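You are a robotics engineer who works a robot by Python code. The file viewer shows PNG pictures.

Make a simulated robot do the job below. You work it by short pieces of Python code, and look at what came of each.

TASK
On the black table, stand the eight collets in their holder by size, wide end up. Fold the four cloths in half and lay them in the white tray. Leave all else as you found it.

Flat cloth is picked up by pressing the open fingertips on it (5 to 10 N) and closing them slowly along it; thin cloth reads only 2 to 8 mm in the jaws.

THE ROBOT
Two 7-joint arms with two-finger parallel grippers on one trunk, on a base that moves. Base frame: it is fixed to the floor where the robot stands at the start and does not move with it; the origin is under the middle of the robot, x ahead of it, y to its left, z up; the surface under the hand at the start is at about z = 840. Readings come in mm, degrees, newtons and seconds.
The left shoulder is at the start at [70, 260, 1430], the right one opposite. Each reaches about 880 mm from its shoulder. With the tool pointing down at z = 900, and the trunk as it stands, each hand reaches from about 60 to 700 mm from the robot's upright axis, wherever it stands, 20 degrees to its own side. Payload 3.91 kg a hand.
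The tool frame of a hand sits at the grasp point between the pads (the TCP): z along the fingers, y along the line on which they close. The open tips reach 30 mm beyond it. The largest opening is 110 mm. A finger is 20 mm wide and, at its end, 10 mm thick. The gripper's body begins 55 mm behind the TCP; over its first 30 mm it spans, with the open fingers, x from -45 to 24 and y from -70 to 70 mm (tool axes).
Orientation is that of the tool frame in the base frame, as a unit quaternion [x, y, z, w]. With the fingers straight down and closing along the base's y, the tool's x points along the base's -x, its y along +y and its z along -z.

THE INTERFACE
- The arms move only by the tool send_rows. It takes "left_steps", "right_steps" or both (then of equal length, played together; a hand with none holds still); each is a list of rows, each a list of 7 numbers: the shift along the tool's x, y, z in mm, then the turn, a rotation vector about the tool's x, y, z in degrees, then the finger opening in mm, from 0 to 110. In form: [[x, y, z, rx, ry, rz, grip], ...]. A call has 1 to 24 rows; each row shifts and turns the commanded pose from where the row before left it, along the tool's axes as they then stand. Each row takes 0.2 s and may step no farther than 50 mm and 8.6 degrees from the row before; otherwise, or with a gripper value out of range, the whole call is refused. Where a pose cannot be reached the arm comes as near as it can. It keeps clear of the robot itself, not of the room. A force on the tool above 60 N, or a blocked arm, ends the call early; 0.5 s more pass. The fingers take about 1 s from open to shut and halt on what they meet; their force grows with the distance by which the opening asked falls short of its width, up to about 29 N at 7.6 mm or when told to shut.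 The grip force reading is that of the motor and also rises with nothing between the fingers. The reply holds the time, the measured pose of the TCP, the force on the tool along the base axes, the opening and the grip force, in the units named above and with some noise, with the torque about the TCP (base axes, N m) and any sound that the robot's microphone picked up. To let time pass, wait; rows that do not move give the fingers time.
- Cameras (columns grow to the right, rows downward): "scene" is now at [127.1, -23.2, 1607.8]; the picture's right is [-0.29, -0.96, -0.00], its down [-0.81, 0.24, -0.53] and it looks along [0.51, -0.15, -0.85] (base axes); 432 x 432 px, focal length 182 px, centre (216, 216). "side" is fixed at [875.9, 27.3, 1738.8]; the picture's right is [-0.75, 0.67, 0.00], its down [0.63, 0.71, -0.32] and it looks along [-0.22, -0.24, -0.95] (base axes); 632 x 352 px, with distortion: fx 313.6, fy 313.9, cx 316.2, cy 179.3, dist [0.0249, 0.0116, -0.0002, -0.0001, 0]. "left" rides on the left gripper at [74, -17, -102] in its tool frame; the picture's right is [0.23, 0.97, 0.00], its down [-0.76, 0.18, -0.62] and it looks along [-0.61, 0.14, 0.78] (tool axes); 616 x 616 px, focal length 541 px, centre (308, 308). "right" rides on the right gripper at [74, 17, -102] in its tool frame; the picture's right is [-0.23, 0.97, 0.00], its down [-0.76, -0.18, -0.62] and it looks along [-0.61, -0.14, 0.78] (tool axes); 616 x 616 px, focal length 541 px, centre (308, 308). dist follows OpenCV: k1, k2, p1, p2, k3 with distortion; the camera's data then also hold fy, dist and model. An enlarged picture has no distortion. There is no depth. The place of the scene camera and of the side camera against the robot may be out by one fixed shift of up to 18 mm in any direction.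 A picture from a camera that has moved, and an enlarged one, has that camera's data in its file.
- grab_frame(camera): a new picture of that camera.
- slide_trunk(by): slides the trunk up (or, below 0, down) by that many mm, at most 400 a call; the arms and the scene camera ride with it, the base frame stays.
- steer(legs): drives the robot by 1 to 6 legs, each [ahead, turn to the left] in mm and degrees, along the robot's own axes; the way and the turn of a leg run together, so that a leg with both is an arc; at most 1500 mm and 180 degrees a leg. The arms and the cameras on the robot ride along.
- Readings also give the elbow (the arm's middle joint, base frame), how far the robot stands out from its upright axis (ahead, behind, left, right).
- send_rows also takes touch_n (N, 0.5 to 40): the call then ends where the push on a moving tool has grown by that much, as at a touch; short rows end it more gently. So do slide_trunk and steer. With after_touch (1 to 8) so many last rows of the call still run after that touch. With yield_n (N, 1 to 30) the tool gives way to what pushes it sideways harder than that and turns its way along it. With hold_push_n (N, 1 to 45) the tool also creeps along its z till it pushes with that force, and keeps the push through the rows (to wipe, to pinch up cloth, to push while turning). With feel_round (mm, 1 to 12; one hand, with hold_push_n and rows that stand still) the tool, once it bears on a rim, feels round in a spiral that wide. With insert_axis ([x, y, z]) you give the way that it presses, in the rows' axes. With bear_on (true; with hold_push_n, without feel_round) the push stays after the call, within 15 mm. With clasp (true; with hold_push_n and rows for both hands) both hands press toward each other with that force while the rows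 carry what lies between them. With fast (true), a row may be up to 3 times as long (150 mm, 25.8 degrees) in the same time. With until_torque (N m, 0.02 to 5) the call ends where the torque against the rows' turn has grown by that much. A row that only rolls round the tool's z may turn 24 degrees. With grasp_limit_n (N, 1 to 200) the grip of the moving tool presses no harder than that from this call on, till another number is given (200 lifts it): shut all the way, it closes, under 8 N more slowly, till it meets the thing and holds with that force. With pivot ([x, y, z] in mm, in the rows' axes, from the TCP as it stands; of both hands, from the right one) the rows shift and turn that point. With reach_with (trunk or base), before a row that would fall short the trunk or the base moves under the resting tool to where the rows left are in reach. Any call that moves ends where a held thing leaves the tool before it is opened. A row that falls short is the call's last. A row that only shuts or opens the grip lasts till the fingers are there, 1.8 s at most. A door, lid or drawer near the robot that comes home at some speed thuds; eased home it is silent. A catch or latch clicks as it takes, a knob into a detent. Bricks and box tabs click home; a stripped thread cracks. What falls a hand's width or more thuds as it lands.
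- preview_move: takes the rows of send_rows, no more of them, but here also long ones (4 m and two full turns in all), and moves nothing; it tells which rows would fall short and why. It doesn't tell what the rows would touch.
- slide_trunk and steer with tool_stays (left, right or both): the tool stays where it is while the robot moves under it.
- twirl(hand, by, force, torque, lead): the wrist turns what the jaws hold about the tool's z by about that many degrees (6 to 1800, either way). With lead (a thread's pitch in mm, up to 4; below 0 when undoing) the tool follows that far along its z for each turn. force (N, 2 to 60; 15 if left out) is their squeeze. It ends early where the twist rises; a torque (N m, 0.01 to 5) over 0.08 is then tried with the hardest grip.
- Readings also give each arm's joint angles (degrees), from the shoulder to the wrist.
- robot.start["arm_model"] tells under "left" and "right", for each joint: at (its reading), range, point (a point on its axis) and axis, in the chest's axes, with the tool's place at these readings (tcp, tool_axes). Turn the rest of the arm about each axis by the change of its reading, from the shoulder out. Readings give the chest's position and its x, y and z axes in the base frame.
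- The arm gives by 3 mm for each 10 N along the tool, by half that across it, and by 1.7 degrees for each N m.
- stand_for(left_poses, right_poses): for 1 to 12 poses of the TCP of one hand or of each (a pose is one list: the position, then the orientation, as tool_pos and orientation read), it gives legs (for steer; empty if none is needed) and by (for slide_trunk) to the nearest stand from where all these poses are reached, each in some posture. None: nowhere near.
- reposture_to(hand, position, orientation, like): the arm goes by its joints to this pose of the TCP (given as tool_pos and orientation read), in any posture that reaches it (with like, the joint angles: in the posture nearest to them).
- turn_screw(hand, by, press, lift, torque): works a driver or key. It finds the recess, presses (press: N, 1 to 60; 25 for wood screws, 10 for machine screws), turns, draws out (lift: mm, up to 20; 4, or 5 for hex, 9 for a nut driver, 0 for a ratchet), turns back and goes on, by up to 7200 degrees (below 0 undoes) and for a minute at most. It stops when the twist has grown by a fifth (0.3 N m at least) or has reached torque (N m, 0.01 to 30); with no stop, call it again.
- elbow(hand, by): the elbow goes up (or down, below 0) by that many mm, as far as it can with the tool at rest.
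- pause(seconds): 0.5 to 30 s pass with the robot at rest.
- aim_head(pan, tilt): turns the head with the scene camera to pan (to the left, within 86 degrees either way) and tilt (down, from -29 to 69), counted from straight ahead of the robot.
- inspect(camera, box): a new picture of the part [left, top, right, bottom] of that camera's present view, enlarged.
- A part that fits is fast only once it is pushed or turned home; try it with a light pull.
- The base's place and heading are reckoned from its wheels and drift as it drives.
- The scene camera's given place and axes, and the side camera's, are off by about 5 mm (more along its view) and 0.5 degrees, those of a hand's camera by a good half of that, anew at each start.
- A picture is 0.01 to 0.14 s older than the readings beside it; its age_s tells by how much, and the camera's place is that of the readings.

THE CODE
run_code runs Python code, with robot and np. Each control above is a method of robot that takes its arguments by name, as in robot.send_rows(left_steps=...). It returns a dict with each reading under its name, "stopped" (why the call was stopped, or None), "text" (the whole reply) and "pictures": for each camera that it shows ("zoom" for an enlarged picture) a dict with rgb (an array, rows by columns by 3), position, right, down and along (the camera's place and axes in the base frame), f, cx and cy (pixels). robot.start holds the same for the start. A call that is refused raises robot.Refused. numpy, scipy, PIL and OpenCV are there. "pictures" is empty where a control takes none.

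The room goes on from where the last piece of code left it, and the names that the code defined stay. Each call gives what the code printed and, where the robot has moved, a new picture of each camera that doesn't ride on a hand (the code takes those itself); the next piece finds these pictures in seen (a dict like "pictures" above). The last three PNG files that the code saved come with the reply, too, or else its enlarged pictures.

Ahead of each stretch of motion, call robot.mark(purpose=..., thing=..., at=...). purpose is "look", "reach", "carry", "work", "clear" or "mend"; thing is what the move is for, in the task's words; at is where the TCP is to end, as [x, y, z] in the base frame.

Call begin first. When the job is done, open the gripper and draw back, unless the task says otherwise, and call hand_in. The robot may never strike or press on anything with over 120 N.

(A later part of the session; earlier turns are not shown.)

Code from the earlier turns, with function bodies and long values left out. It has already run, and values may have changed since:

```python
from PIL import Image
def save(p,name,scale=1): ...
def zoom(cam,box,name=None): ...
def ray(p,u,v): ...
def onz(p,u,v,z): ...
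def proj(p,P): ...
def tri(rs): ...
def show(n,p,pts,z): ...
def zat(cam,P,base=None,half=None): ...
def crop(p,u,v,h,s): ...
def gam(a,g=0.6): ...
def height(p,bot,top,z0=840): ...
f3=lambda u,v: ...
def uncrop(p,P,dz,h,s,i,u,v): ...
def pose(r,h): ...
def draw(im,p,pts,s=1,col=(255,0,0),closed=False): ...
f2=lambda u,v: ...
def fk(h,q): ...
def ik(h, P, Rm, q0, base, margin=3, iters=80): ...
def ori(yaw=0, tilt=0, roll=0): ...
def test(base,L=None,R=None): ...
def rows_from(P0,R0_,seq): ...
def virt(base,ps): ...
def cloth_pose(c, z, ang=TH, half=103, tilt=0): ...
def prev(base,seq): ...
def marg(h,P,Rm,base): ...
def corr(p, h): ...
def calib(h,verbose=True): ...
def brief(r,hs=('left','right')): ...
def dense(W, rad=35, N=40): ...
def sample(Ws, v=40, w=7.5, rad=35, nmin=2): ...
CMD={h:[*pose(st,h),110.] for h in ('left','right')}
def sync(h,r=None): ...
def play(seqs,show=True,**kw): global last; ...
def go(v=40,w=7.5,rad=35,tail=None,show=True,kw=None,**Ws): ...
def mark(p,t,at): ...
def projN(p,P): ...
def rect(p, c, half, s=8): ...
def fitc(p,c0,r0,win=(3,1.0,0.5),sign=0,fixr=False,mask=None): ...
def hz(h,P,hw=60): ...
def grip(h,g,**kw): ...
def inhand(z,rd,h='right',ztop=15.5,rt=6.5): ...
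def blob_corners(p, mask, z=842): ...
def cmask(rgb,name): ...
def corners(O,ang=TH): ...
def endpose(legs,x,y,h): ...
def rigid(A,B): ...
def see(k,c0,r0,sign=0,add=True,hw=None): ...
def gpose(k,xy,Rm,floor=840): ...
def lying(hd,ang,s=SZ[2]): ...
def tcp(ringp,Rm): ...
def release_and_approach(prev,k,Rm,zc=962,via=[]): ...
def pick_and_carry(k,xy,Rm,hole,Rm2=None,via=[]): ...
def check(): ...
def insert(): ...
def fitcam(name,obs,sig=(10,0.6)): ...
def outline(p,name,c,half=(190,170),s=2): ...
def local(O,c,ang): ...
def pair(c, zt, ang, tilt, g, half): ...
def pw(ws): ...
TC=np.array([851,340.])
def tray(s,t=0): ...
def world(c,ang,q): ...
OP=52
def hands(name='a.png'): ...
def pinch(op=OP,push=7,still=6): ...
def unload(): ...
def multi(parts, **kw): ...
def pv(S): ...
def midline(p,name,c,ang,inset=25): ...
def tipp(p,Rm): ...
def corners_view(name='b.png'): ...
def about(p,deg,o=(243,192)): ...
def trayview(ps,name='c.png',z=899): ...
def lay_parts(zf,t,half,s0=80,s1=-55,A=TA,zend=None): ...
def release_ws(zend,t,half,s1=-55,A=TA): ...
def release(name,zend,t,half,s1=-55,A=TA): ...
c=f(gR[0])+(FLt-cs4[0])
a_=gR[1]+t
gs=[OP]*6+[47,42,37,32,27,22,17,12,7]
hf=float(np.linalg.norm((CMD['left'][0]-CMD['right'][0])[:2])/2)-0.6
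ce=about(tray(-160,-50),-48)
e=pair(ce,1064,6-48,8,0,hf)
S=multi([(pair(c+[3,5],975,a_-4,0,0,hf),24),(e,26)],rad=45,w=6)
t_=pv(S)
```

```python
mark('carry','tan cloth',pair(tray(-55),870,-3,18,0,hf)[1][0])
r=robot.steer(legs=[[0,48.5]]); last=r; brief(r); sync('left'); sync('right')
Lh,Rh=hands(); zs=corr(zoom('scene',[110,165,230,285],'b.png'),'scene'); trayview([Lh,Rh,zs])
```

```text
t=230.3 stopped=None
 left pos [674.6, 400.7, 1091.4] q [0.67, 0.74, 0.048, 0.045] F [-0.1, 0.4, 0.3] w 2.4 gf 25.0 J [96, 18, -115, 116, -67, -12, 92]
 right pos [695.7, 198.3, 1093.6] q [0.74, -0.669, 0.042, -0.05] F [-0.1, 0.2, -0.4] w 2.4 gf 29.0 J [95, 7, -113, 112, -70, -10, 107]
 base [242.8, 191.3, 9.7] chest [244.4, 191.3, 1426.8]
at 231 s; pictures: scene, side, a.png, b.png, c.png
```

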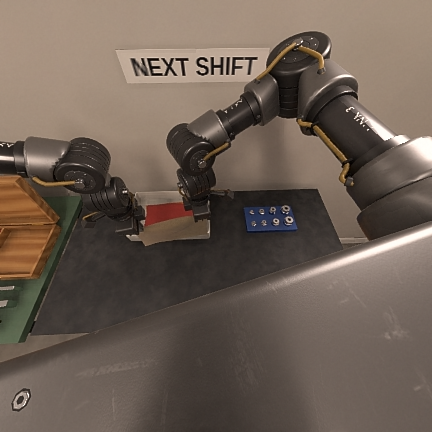

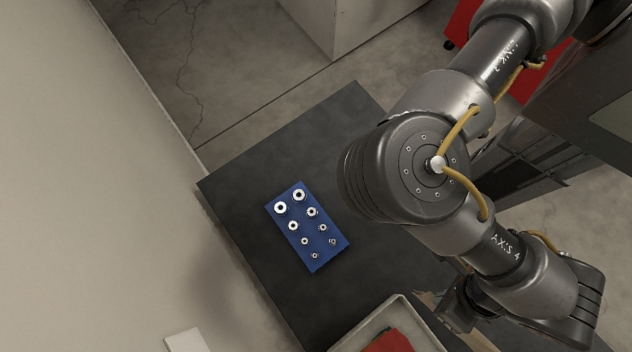

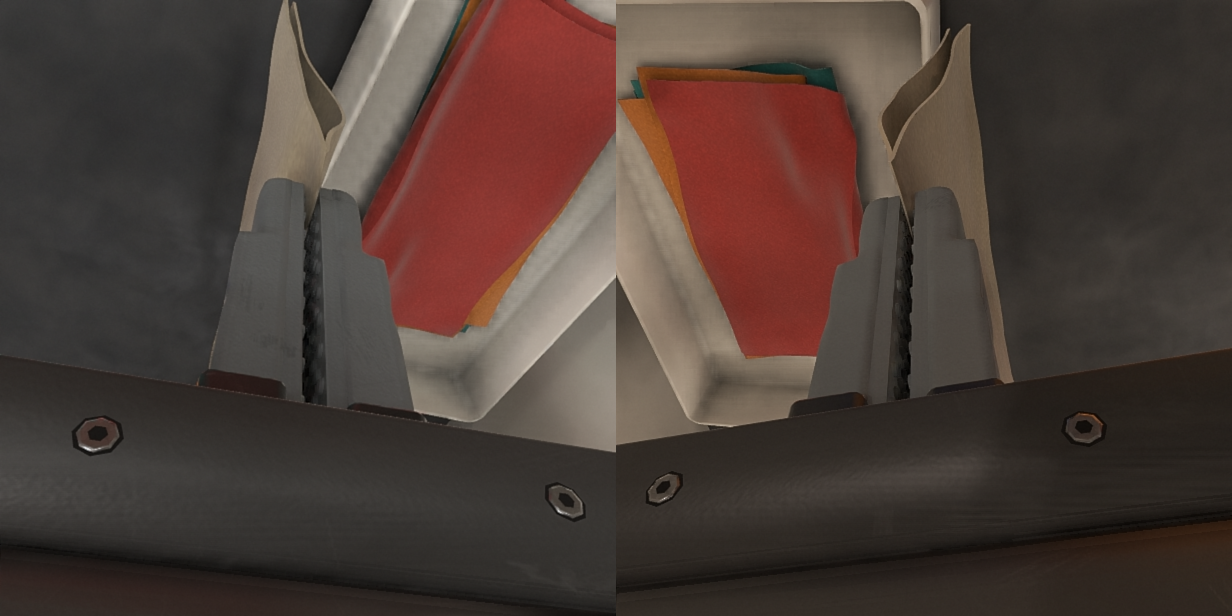

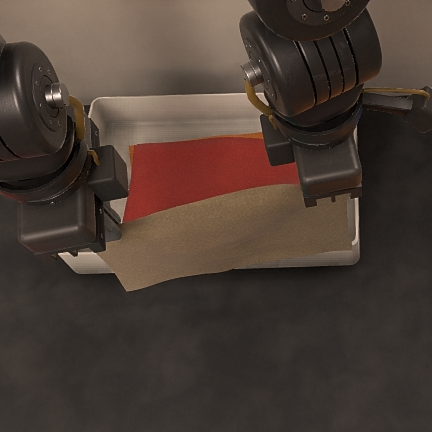

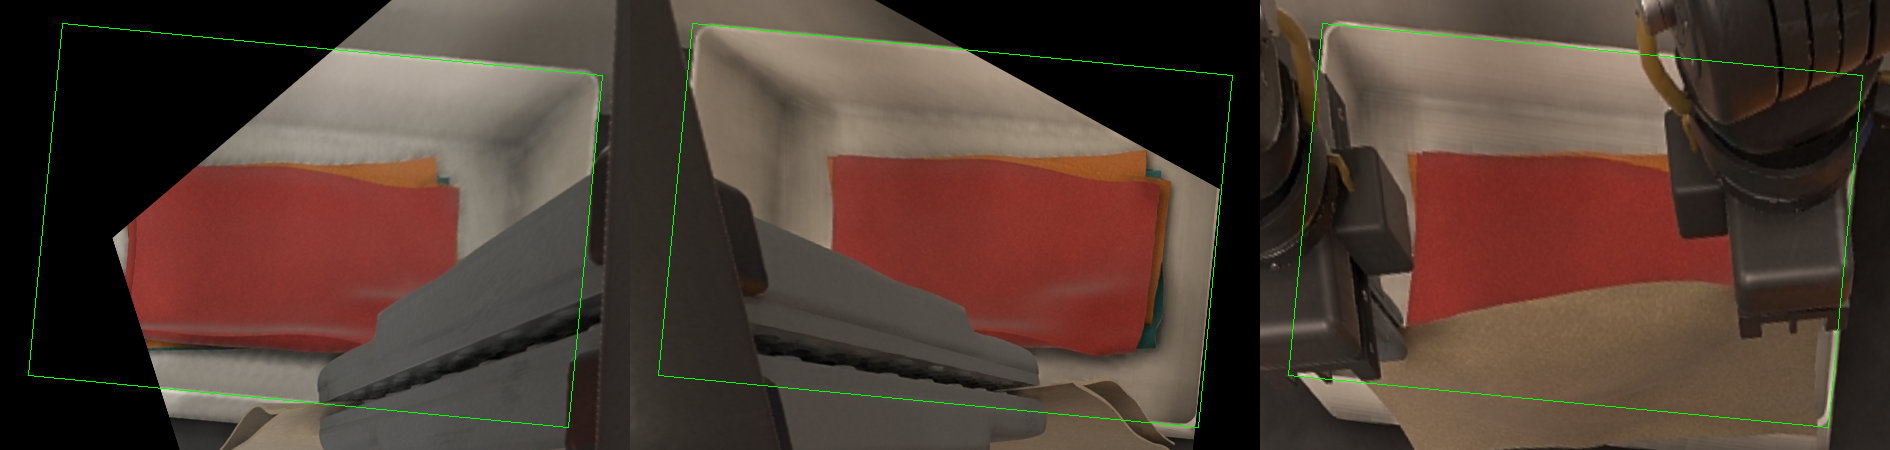

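```python
hf2=hf+0.6
parts=lay_parts(854,0,hf2,s0=80,s1=-54,A=-3.5,zend=867); parts[0]=(pair(tray(-100,-15),1066,1,13,0,hf2),24)
S=multi(parts,rad=25); t_=pv(S); print(len(S['left']),t_)
if 'every' in t_:
    r=play(S); hands(); zoom('scene',[110,165,230,285],'b.png');
```

```text
25 every row is in reach
t=237.9 stopped=None
 left pos [793.8, 448.1, 895.3] q [0.719, 0.677, 0.108, 0.113] F [0.1, 0.3, 0.5] w 2.4 gf 25.1 J [74, 15, -125, 73, -36, -18, 45]
 right pos [782.4, 244.8, 896.0] q [-0.677, 0.719, -0.115, 0.107] F [0.1, 0.6, 0.0] w 2.4 gf 29.3 J [72, -5, -124, 66, -53, -22, 88]
 base [242.8, 191.3, 9.7] chest [244.1, 192.1, 1427.3] left joints allow a turn about the tool's z of: [230.0, -280.0] | right joints allow a turn about the tool's z of: [240.0, -270.0]
at 238 s; pictures: scene, side, a.png, b.png
```

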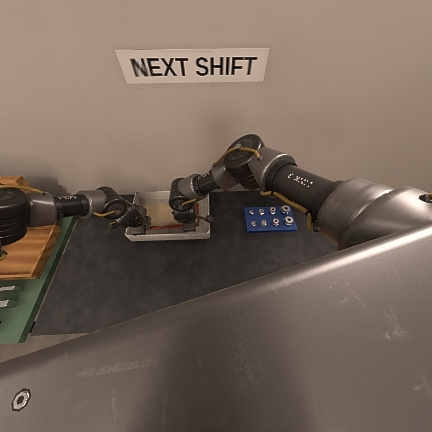

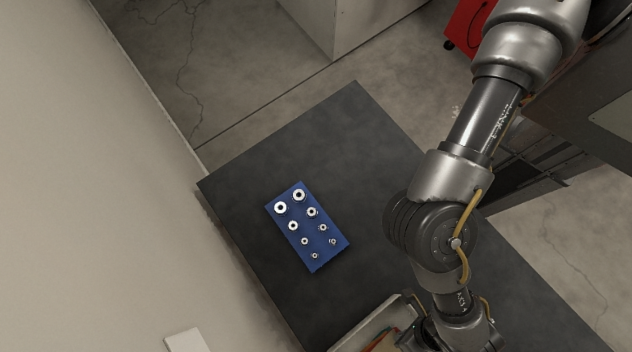

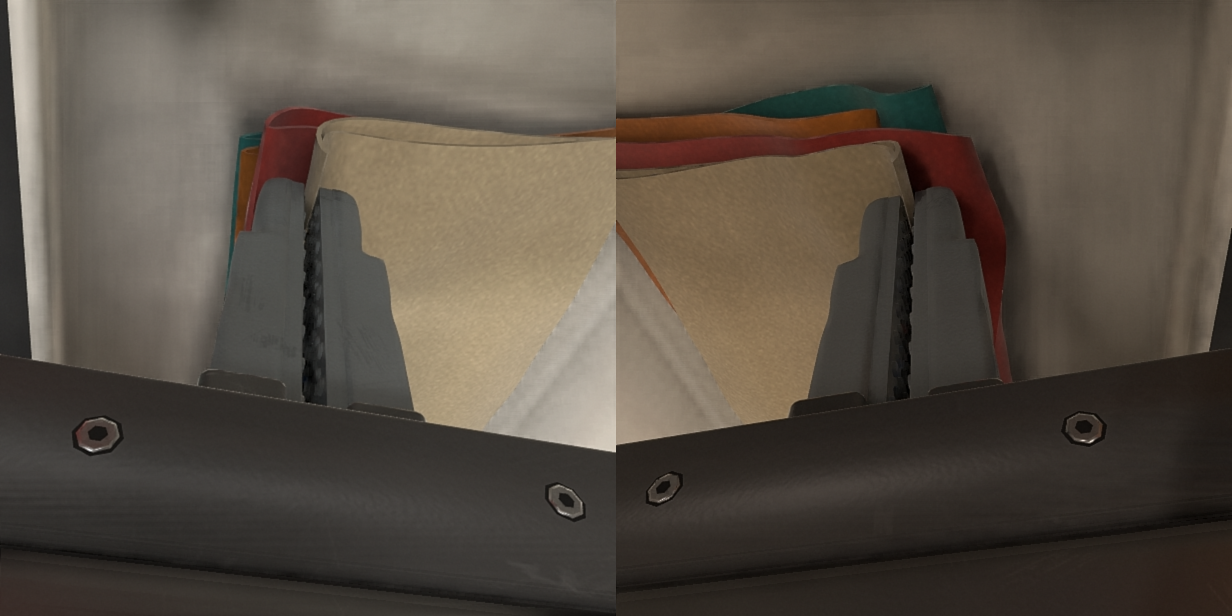

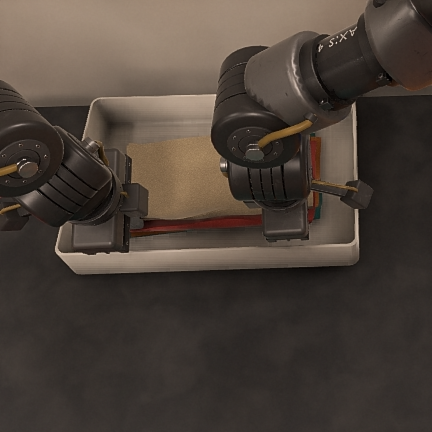

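```python
ws=[(pair(tray(-73),879,-3.5,18,18,hf2),10),(pair(tray(-80),910,-3.5,17,22,hf2),18),(pair(tray(-92),962,-3.5,12,40,hf2),26)]
mark('clear','tan cloth',ws[-1][0][1][0])
play({h:[(CMD[h][0],CMD[h][1],18.)] for h in CMD},show=False,grasp_limit_n=200)
r=play(multi(ws,rad=8)); Lh,Rh=hands()
Image.fromarray(np.hstack([rect(Lh,[TC[0]+10,TC[1]+70,858],(125,115),3),rect(Rh,[TC[0]-5,TC[1]-70,858],(125,115),3)])).save('c.png')
```

```text
t=240.6 stopped=None
 left pos [759.0, 452.1, 991.8] q [0.724, 0.681, 0.073, 0.076] F [0.5, 0.2, 0.5] w 40.4 gf 0.0 J [85, 20, -121, 91, -51, -15, 56]
 right pos [746.9, 248.7, 992.4] q [-0.682, 0.724, -0.077, 0.073] F [-0.1, 0.1, -0.4] w 40.4 gf 0.1 J [82, -1, -116, 85, -66, -18, 100]
 base [242.7, 191.3, 9.7] chest [243.9, 192.4, 1426.7] left joints allow a turn about the tool's z of: [240.0, -130.0] | right joints allow a turn about the tool's z of: [80.0, -290.0]
at 241 s; pictures: scene, side, a.png, c.png
```

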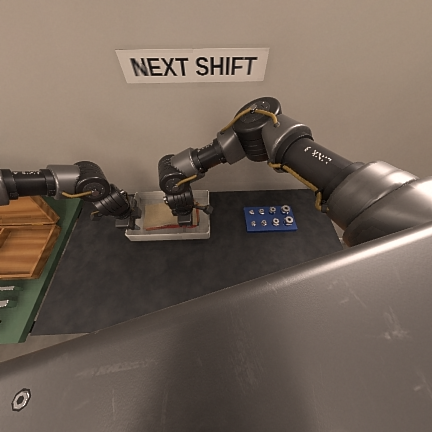

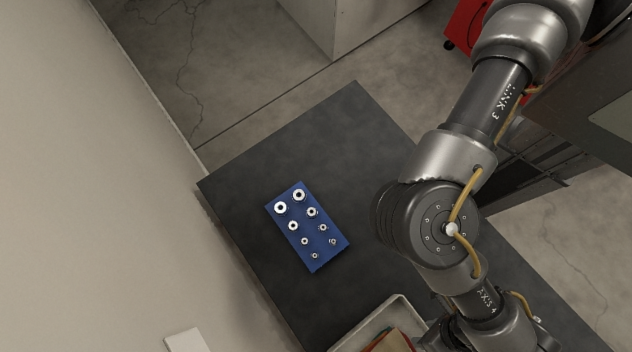

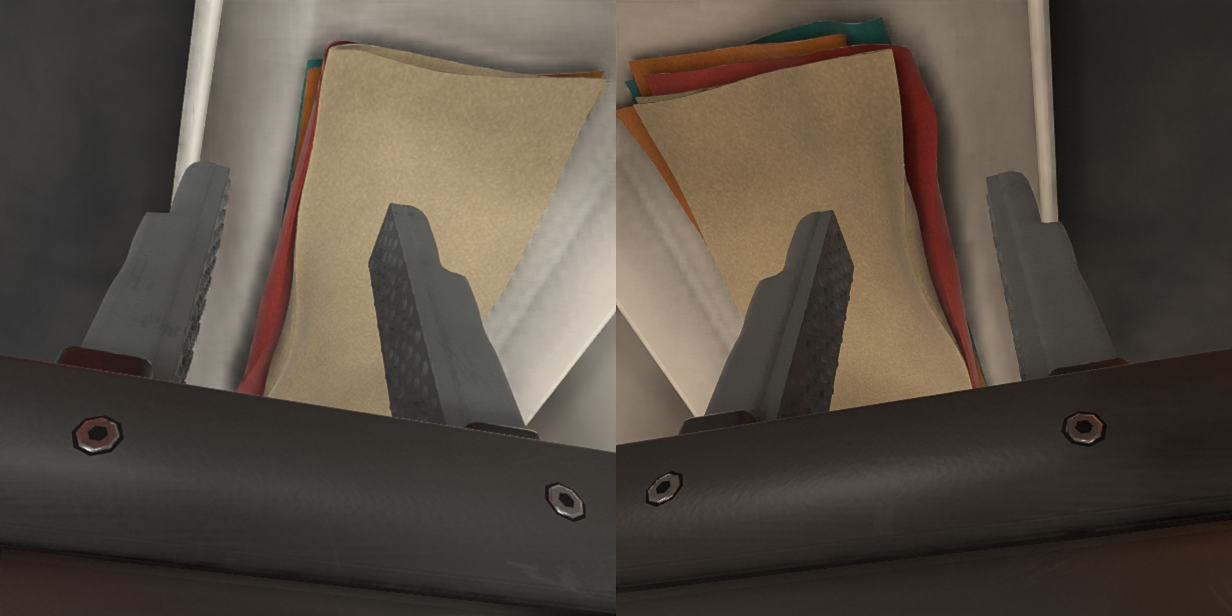

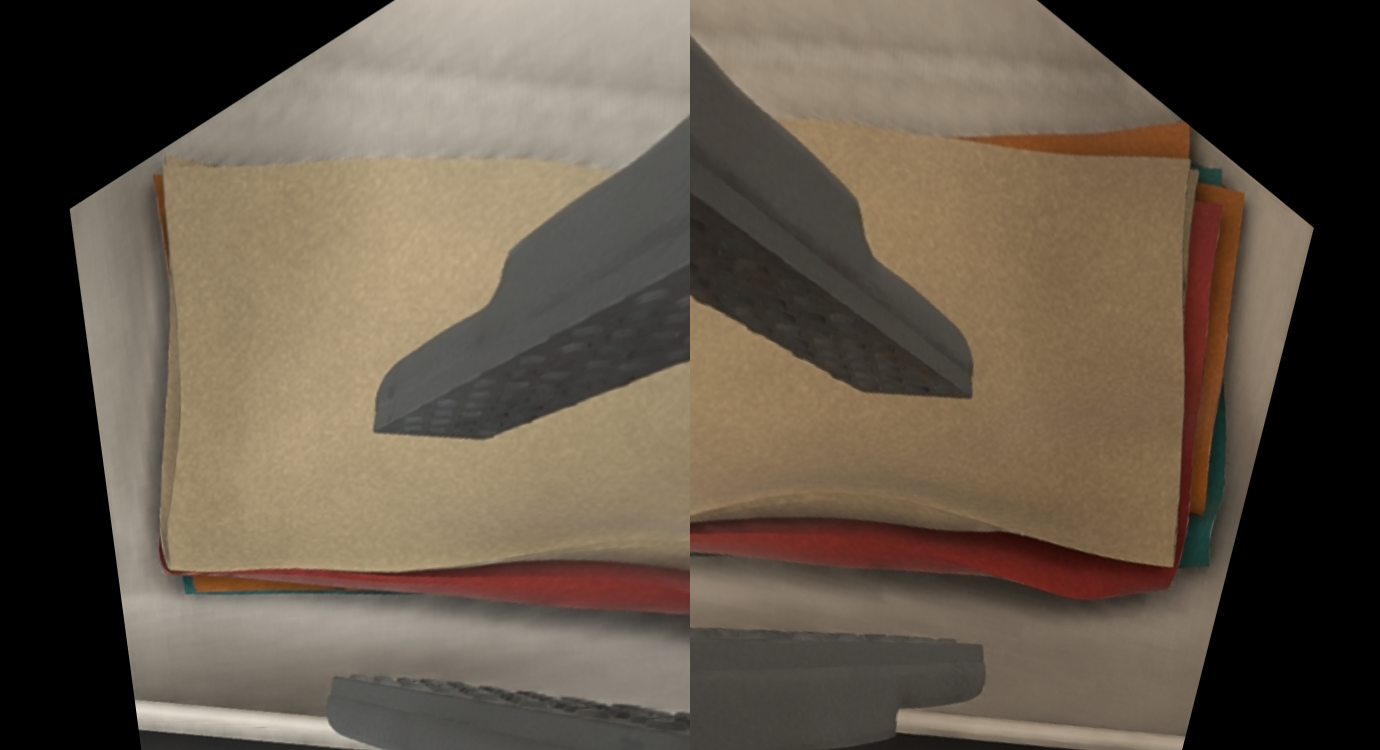

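```python
eL=(np.array([590,500,1050.]),ori(-90),110); eR=(np.array([590,110,1050.]),ori(70),110)
S=multi([((eL,eR),34)]); t_=pv(S); print(t_)
mark('clear','cloths in the white tray',eR[0])
if 'every' in t_: r=play(S)
Lh,Rh=hands(); zs=corr(zoom('scene',[125,178,215,250]),'scene'); save(zs,'b.png',2); zh=corr(zoom('side',[255,175,360,280]),'side'); save(zh,'c.png',2)
```

```text
every row is in reach
t=242.6 stopped=None
 left pos [589.2, 500.6, 1050.2] q [0.707, 0.707, 0.0, 0.0] F [0.3, 0.4, 0.2] w 109.6 gf 0.1 J [93, 34, -123, 125, -62, -15, 77]
 right pos [589.1, 110.5, 1050.6] q [-0.574, 0.819, 0.0, 0.002] F [-0.3, 0.1, 0.4] w 110.0 gf 0.1 J [88, 14, -117, 133, -70, -20, 145]
 base [242.8, 191.3, 9.7] chest [243.9, 192.3, 1426.4] left joints allow a turn about the tool's z of: [250.0, -90.0] | right joints allow a turn about the tool's z of: [20.0, -310.0]
at 243 s; pictures: scene, side, a.png, b.png, c.png
```

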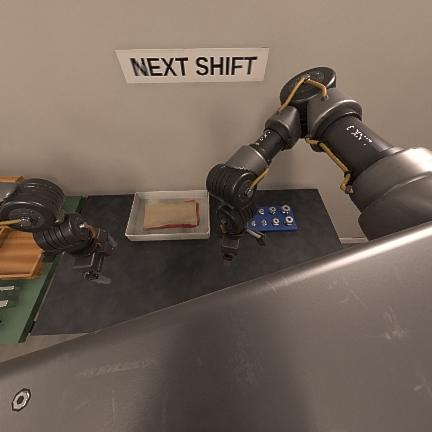

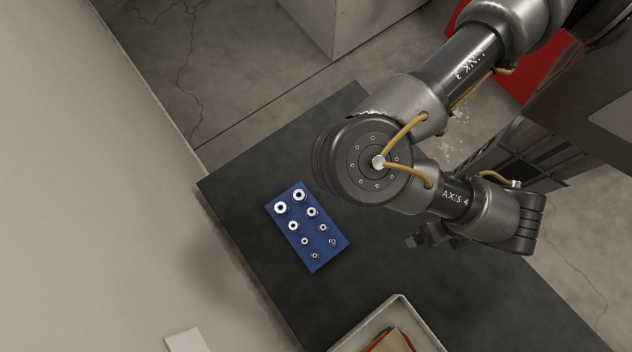

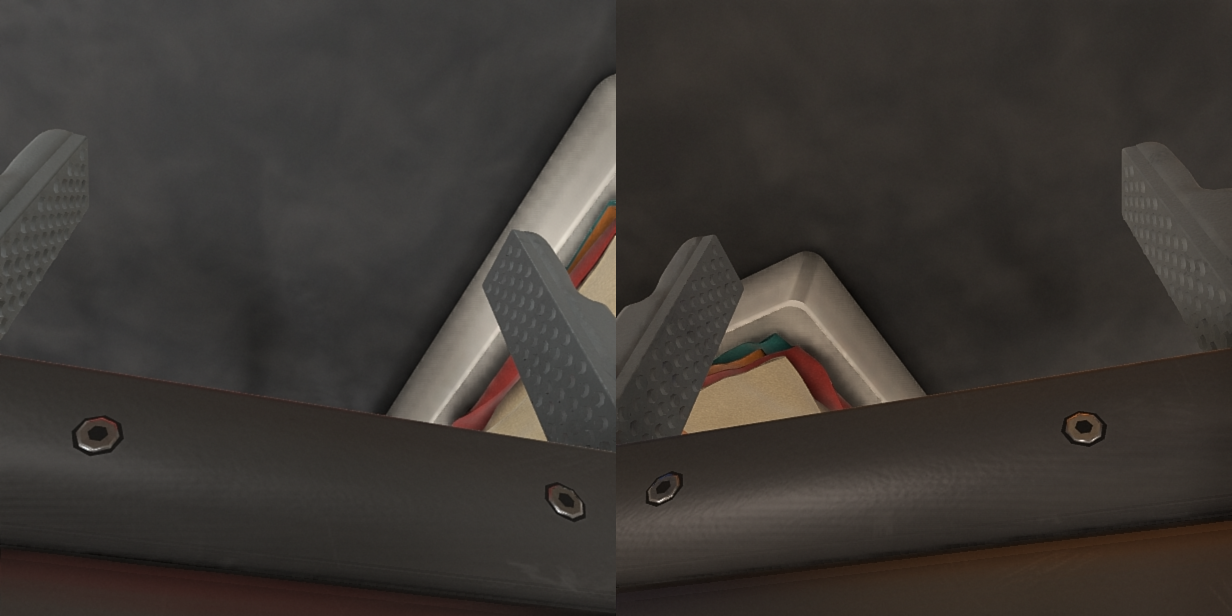

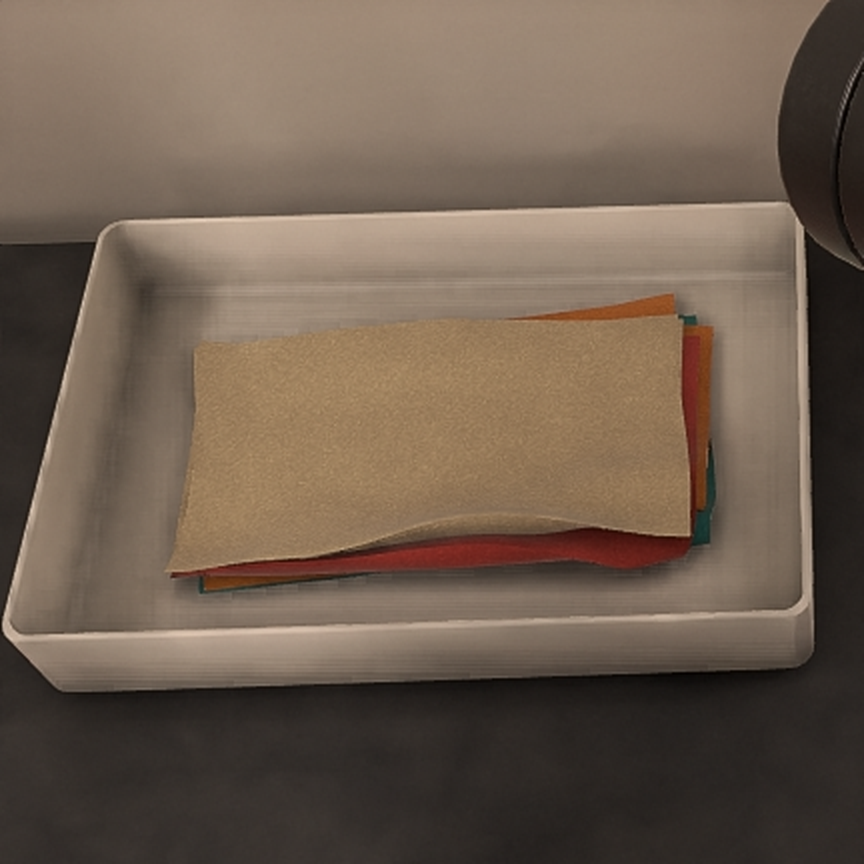

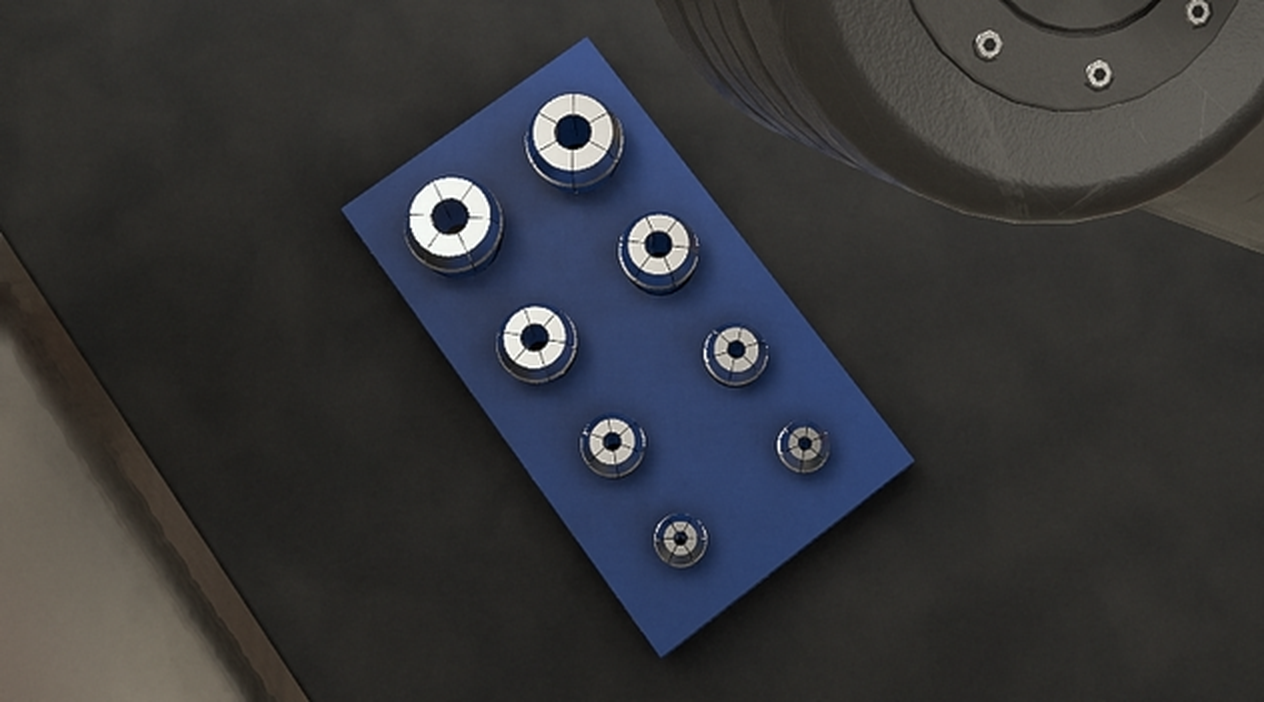

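Request:
hand_in()

```text
Handed in.
```

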